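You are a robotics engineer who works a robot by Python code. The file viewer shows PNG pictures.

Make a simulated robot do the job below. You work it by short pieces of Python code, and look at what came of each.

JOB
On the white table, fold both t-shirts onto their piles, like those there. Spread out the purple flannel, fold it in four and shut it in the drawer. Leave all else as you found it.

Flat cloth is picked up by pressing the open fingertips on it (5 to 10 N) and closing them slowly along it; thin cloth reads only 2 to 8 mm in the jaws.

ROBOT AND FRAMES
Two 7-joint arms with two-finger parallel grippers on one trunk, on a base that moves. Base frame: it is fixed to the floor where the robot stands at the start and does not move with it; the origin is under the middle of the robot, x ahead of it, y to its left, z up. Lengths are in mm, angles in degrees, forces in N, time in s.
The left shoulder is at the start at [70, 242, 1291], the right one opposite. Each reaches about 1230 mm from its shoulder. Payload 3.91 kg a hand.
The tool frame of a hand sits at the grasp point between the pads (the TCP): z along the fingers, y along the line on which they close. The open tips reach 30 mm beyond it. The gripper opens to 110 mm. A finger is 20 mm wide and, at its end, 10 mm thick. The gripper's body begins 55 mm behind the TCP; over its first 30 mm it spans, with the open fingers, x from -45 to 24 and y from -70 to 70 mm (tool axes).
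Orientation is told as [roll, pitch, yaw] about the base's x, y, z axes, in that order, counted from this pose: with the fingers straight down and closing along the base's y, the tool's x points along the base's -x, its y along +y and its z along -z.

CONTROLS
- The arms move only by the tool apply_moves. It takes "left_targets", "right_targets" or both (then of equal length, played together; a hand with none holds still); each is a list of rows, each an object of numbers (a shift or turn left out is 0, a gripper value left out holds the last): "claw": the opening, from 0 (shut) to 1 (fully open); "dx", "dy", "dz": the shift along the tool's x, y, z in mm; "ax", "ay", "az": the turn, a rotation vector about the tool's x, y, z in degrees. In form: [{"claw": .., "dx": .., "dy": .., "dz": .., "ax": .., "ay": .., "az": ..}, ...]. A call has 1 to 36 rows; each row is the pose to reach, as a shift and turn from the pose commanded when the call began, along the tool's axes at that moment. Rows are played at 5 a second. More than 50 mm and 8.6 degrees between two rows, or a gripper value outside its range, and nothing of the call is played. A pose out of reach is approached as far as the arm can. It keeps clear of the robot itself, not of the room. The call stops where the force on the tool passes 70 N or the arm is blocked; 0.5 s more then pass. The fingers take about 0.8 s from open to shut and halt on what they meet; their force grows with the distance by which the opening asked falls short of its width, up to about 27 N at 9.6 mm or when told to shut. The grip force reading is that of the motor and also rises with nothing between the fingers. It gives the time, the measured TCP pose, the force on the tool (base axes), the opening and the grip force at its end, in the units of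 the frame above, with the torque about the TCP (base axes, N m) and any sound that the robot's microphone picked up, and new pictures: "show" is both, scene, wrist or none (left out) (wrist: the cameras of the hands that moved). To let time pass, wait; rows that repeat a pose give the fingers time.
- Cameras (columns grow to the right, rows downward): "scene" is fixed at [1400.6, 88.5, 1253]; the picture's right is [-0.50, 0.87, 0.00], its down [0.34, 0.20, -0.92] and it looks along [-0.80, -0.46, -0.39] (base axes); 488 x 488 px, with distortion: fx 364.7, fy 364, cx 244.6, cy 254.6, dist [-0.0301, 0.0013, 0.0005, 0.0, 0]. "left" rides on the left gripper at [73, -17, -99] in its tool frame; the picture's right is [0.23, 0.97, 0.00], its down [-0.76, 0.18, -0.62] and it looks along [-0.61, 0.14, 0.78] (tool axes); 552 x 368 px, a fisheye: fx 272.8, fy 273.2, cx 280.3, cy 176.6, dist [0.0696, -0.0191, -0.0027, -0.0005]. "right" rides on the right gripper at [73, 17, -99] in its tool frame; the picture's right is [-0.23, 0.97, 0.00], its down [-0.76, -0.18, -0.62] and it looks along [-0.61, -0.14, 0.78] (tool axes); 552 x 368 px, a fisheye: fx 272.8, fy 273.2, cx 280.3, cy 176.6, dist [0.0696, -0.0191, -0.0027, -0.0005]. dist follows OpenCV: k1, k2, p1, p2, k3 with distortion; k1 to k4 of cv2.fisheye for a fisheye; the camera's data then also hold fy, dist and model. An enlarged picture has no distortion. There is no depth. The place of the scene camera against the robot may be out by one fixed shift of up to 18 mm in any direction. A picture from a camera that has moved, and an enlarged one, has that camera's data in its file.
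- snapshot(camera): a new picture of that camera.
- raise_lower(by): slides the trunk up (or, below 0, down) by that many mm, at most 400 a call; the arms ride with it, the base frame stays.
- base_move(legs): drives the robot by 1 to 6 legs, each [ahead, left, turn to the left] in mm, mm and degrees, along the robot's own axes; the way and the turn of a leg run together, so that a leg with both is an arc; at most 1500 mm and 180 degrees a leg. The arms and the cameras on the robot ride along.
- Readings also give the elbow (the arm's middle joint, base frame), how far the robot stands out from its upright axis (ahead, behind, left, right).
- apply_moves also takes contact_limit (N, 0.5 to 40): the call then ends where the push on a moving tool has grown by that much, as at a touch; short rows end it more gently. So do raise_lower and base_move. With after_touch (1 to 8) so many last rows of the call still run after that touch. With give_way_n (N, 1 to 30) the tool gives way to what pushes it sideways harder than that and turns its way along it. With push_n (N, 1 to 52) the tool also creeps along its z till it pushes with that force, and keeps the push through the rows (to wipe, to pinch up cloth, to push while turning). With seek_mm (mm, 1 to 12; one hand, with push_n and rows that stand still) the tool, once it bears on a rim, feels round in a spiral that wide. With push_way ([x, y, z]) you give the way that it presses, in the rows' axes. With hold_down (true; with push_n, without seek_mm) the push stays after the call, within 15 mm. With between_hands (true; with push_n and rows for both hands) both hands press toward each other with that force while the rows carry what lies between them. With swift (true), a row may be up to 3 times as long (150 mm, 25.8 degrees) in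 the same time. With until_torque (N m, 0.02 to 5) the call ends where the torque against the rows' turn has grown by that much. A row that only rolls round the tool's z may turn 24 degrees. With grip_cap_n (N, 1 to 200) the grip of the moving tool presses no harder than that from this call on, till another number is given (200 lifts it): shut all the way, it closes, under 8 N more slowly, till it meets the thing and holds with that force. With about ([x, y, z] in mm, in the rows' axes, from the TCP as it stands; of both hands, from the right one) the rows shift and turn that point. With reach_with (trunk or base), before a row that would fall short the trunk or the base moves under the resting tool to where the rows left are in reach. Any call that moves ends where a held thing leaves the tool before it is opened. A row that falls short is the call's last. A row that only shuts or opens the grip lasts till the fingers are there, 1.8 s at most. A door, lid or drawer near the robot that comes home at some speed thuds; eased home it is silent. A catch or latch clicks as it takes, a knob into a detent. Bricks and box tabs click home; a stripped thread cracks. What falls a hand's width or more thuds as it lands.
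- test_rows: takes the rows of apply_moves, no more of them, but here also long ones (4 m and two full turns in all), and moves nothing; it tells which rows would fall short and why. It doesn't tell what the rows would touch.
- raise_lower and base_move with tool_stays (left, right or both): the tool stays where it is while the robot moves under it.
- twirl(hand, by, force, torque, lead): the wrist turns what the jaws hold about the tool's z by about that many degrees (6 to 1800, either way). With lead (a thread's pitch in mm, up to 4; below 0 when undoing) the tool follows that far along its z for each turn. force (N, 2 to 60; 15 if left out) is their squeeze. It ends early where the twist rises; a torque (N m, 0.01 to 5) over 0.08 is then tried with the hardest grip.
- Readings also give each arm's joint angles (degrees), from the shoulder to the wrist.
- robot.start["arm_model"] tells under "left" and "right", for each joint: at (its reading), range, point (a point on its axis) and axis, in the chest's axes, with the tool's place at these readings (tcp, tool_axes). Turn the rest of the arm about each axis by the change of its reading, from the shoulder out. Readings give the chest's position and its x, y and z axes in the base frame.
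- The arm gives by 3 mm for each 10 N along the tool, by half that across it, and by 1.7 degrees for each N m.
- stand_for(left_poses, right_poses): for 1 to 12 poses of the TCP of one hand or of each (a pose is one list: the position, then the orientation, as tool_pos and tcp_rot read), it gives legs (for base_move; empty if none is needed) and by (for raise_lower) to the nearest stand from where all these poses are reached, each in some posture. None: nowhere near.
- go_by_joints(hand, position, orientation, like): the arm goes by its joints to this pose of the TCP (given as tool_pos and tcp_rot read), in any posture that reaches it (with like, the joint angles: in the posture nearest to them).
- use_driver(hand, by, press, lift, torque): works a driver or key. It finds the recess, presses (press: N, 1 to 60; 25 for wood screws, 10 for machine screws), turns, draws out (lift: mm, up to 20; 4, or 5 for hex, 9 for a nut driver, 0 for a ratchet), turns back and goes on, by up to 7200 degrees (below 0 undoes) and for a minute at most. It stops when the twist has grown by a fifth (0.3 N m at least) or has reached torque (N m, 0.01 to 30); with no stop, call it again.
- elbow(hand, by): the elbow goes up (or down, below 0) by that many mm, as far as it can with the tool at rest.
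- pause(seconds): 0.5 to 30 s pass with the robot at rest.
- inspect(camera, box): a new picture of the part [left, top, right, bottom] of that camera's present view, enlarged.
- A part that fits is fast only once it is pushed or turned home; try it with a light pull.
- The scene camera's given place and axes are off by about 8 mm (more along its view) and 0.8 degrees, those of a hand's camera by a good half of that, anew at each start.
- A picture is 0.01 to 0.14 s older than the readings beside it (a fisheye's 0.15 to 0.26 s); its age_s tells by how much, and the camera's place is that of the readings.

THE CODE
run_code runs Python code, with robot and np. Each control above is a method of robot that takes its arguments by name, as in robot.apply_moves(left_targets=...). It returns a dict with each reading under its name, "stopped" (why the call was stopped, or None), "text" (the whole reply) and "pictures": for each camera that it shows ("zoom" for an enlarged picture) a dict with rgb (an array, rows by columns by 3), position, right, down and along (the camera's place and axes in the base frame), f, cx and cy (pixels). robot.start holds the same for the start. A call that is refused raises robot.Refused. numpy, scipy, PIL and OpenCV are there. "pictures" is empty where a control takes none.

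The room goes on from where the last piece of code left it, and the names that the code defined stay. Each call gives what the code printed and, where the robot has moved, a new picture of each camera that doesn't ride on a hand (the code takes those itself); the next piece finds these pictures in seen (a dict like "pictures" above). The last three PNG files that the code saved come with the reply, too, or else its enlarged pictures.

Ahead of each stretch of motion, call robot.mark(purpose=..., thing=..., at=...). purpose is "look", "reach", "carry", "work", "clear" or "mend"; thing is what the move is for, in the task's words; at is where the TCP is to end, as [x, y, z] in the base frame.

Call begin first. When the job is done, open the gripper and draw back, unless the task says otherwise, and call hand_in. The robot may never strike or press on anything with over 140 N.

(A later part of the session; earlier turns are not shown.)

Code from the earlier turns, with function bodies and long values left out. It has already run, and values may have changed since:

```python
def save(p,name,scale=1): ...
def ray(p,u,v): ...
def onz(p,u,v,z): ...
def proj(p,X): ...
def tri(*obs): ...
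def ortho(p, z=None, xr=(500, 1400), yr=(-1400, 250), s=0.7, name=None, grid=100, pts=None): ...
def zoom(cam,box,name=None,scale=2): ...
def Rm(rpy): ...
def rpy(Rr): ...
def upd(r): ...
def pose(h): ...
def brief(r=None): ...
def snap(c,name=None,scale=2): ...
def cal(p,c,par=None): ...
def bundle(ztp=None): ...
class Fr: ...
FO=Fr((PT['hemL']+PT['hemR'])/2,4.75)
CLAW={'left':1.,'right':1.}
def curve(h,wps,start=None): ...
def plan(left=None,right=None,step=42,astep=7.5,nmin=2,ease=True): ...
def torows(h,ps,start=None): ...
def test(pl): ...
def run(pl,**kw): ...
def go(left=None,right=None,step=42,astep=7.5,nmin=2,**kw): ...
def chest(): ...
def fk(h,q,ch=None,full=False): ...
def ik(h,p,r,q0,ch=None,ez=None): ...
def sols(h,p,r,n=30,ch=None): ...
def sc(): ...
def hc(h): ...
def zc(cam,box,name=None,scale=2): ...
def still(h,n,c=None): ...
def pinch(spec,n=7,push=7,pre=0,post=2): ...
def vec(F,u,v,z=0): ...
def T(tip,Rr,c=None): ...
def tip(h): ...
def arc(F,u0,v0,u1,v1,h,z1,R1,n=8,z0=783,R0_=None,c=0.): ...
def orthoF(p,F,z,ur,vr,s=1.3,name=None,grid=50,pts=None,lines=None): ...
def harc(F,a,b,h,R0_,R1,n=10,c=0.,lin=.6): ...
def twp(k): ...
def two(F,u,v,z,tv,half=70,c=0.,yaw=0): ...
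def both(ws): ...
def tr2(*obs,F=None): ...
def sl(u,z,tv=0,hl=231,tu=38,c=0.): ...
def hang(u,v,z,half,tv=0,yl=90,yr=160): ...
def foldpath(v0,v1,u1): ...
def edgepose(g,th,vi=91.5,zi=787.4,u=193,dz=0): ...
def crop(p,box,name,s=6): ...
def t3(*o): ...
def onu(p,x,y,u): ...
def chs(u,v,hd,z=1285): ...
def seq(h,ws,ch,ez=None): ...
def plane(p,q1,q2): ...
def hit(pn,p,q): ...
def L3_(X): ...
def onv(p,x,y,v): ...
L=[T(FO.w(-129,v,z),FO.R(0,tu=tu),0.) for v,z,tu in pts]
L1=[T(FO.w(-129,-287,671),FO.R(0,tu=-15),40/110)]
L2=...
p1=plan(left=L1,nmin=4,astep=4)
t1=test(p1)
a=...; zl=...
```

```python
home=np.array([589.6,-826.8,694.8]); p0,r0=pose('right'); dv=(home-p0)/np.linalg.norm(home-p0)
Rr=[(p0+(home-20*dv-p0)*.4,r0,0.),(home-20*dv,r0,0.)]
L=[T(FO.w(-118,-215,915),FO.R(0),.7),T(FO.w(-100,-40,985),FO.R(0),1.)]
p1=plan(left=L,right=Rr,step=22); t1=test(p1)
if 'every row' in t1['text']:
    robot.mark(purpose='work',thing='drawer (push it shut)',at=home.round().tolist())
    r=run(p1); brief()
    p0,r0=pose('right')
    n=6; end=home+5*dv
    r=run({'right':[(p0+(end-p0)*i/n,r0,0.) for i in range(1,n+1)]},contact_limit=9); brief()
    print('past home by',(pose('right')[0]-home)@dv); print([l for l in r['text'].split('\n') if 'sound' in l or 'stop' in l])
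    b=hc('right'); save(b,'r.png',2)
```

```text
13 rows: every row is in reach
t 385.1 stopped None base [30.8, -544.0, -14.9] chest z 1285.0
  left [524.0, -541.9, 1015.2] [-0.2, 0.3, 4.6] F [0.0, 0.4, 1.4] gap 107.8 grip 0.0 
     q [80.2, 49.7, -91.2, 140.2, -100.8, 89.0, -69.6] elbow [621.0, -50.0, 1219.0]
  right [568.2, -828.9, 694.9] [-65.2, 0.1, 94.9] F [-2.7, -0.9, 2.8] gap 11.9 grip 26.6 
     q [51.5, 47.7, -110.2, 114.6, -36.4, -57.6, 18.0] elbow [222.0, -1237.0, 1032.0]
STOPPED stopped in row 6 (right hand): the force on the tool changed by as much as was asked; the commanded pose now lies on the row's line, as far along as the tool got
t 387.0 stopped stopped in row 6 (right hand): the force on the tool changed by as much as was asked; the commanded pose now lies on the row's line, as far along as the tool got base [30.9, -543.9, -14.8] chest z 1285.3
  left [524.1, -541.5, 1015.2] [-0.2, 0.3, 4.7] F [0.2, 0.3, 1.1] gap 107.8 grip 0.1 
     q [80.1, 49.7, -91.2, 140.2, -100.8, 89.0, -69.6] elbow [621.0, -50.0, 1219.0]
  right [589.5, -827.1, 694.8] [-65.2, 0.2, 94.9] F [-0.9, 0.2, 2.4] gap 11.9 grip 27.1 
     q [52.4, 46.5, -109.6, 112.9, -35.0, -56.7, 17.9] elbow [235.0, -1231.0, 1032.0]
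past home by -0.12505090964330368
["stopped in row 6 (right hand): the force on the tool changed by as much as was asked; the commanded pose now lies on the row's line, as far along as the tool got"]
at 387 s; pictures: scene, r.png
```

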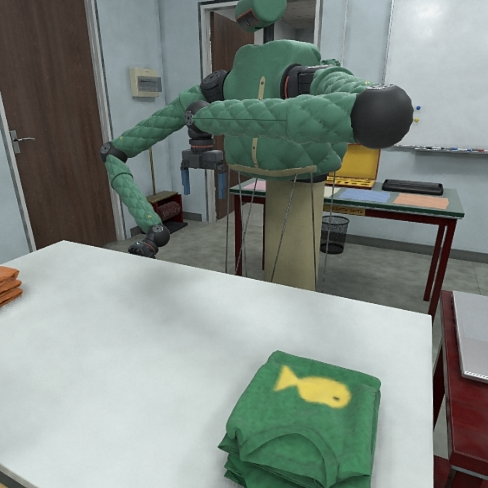

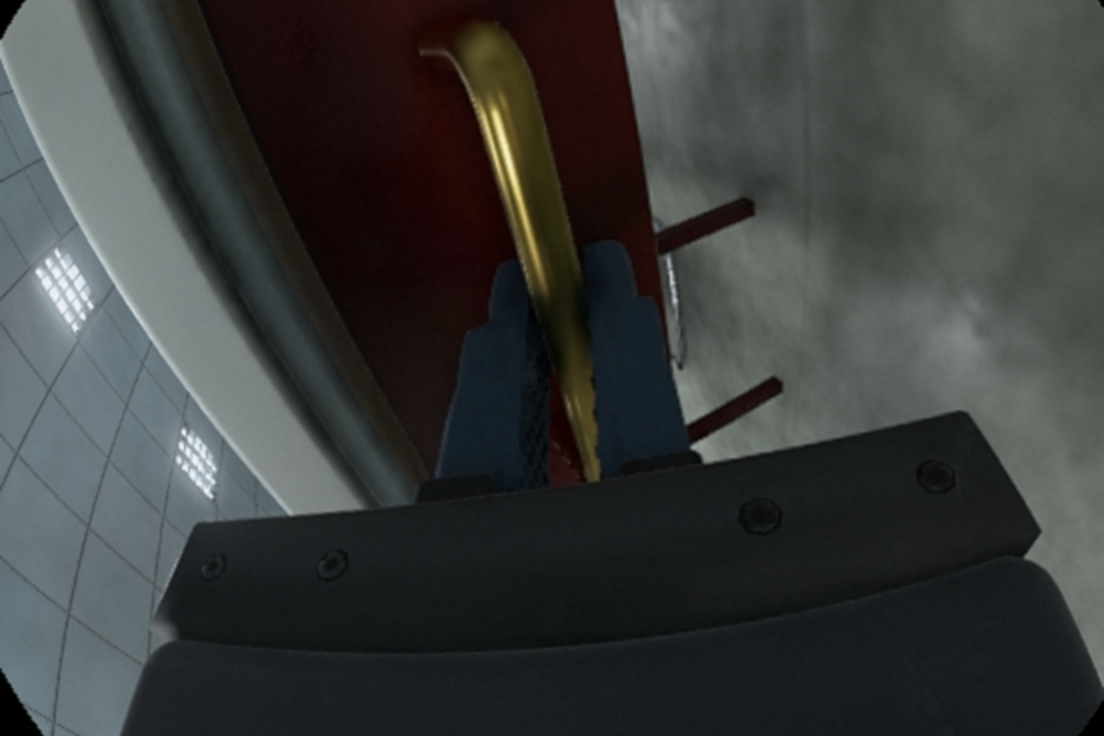

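```python
p0,r0=pose('right')
robot.mark(purpose='clear',thing='drawer handle',at=(p0-140*r0[:,2]).round().tolist())
r=upd(robot.apply_moves(right_targets=[{'claw':.36}])); CLAW['right']=.36
p0,r0=pose('right')
p1=plan(right=[(p0-45*r0[:,2],r0,.4),(p0-140*r0[:,2],r0,1.)],step=30); t1=test(p1)
if 'every row' in t1['text']: r=run(p1); brief()
b=hc('right'); a=hc('left'); save(b,'r.png',2); save(a,'l.png',2)
s_=sc(); save(s_,'s.png',2)
```

```text
5 rows: every row is in reach
t 389.9 stopped None base [30.9, -543.9, -14.8] chest z 1284.8
  left [524.2, -542.0, 1015.4] [-0.2, 0.3, 4.7] F [-0.2, 0.4, 1.3] gap 107.8 grip 0.1 
     q [80.2, 49.7, -91.2, 140.2, -100.7, 89.1, -69.6] elbow [621.0, -50.0, 1219.0]
  right [462.8, -837.6, 752.1] [-65.1, 0.0, 94.8] F [0.4, -2.2, -0.4] gap 109.9 grip 0.0 
     q [49.2, 56.6, -112.4, 128.3, -40.6, -63.0, 14.9] elbow [150.0, -1275.0, 1060.0]
at 390 s; pictures: scene, r.png, l.png, s.png
```

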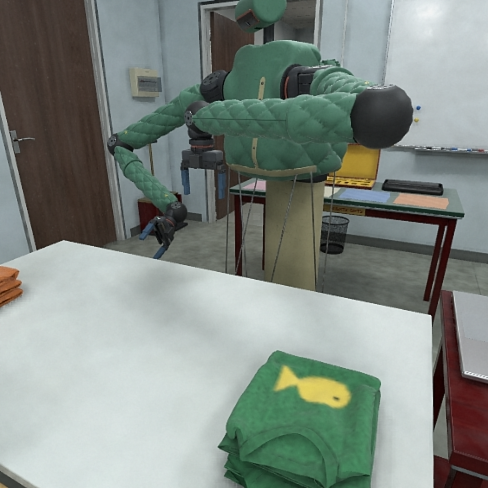

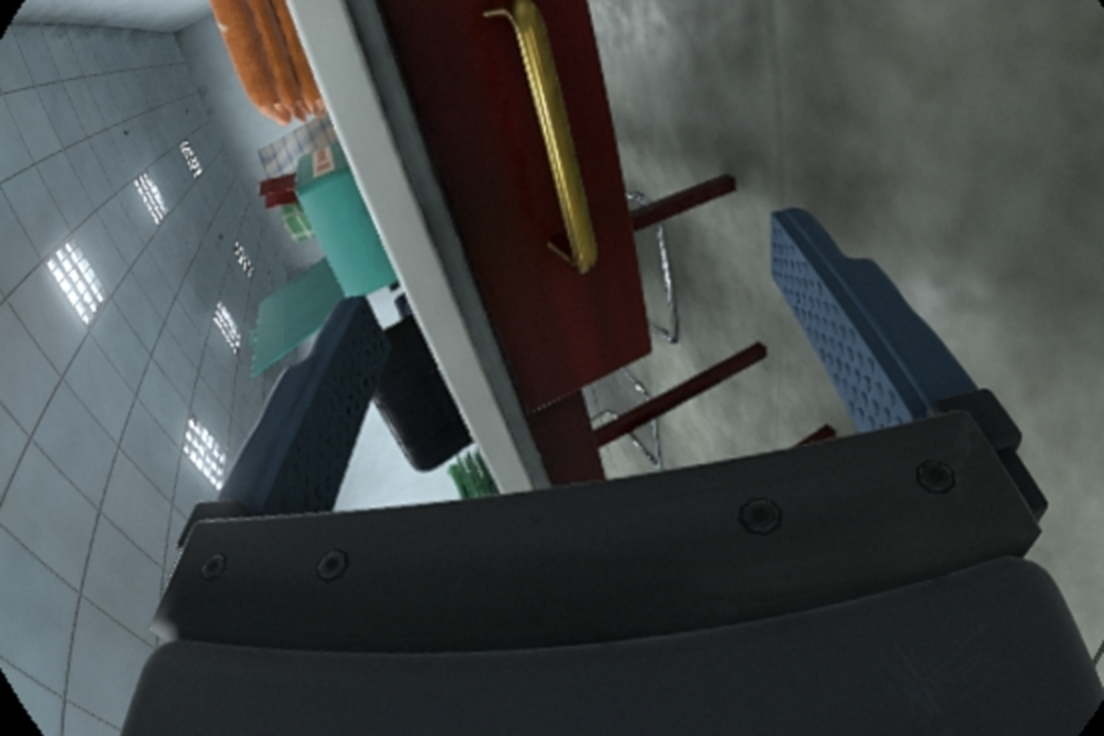

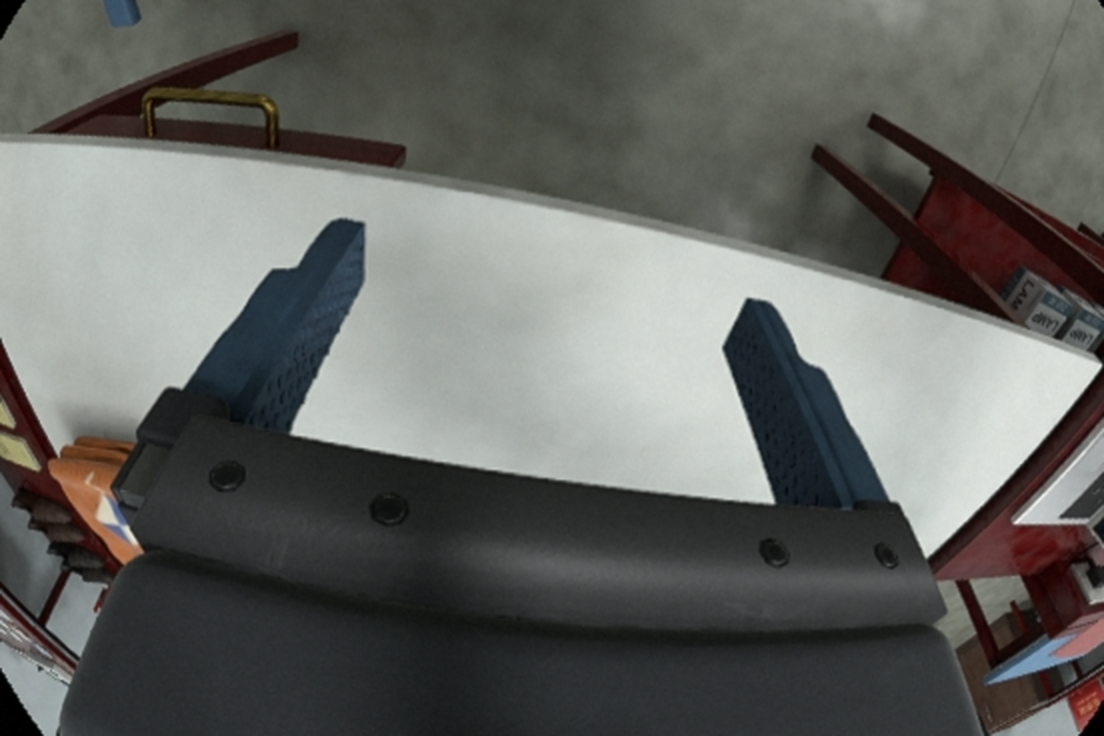

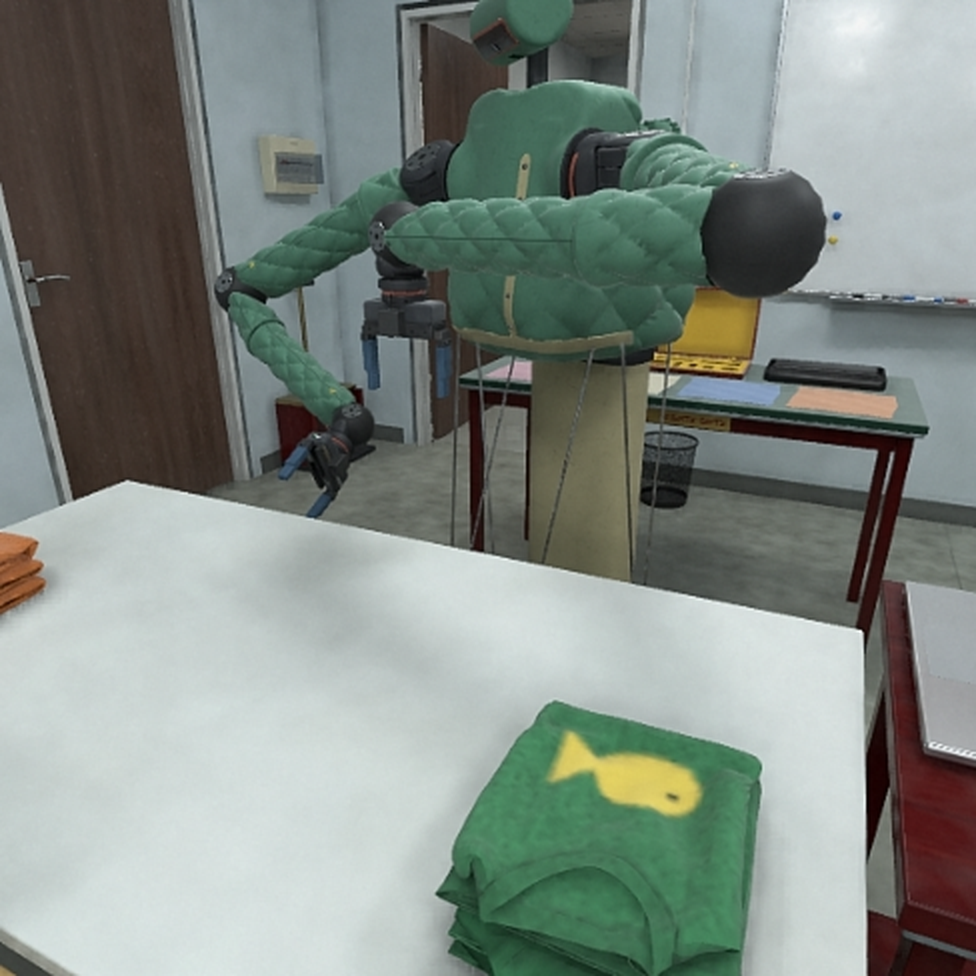

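```python
for q in [(535,50),(560,150),(582,245)]: print('bar',L3_(onz(b,q[0]/2-.25,q[1]/2-.25,689.3)))
for q in [(180,96),(240,99)]: print('bar (left cam)',L3_(onz(a,q[0]/2-.25,q[1]/2-.25,689.3)))
for q in [(590,20),(651,351)]: print('front',L3_(onz(b,q[0]/2-.25,q[1]/2-.25,642.5)))
```

```text
bar [ -42.2 -370.9  689.3]
bar [ -42.1 -322.8  689.3]
bar [ -40.8 -270.4  689.3]
bar (left cam) [ -45.2 -361.5  689.3]
bar (left cam) [ -46.3 -299.7  689.3]
front [  -7.  -374.   642.5]
front [  -4.7 -149.6  642.5]
at 390 s; pictures: none, as the robot has not moved
```

Request:
hand_in()

```text
Handed in.
```

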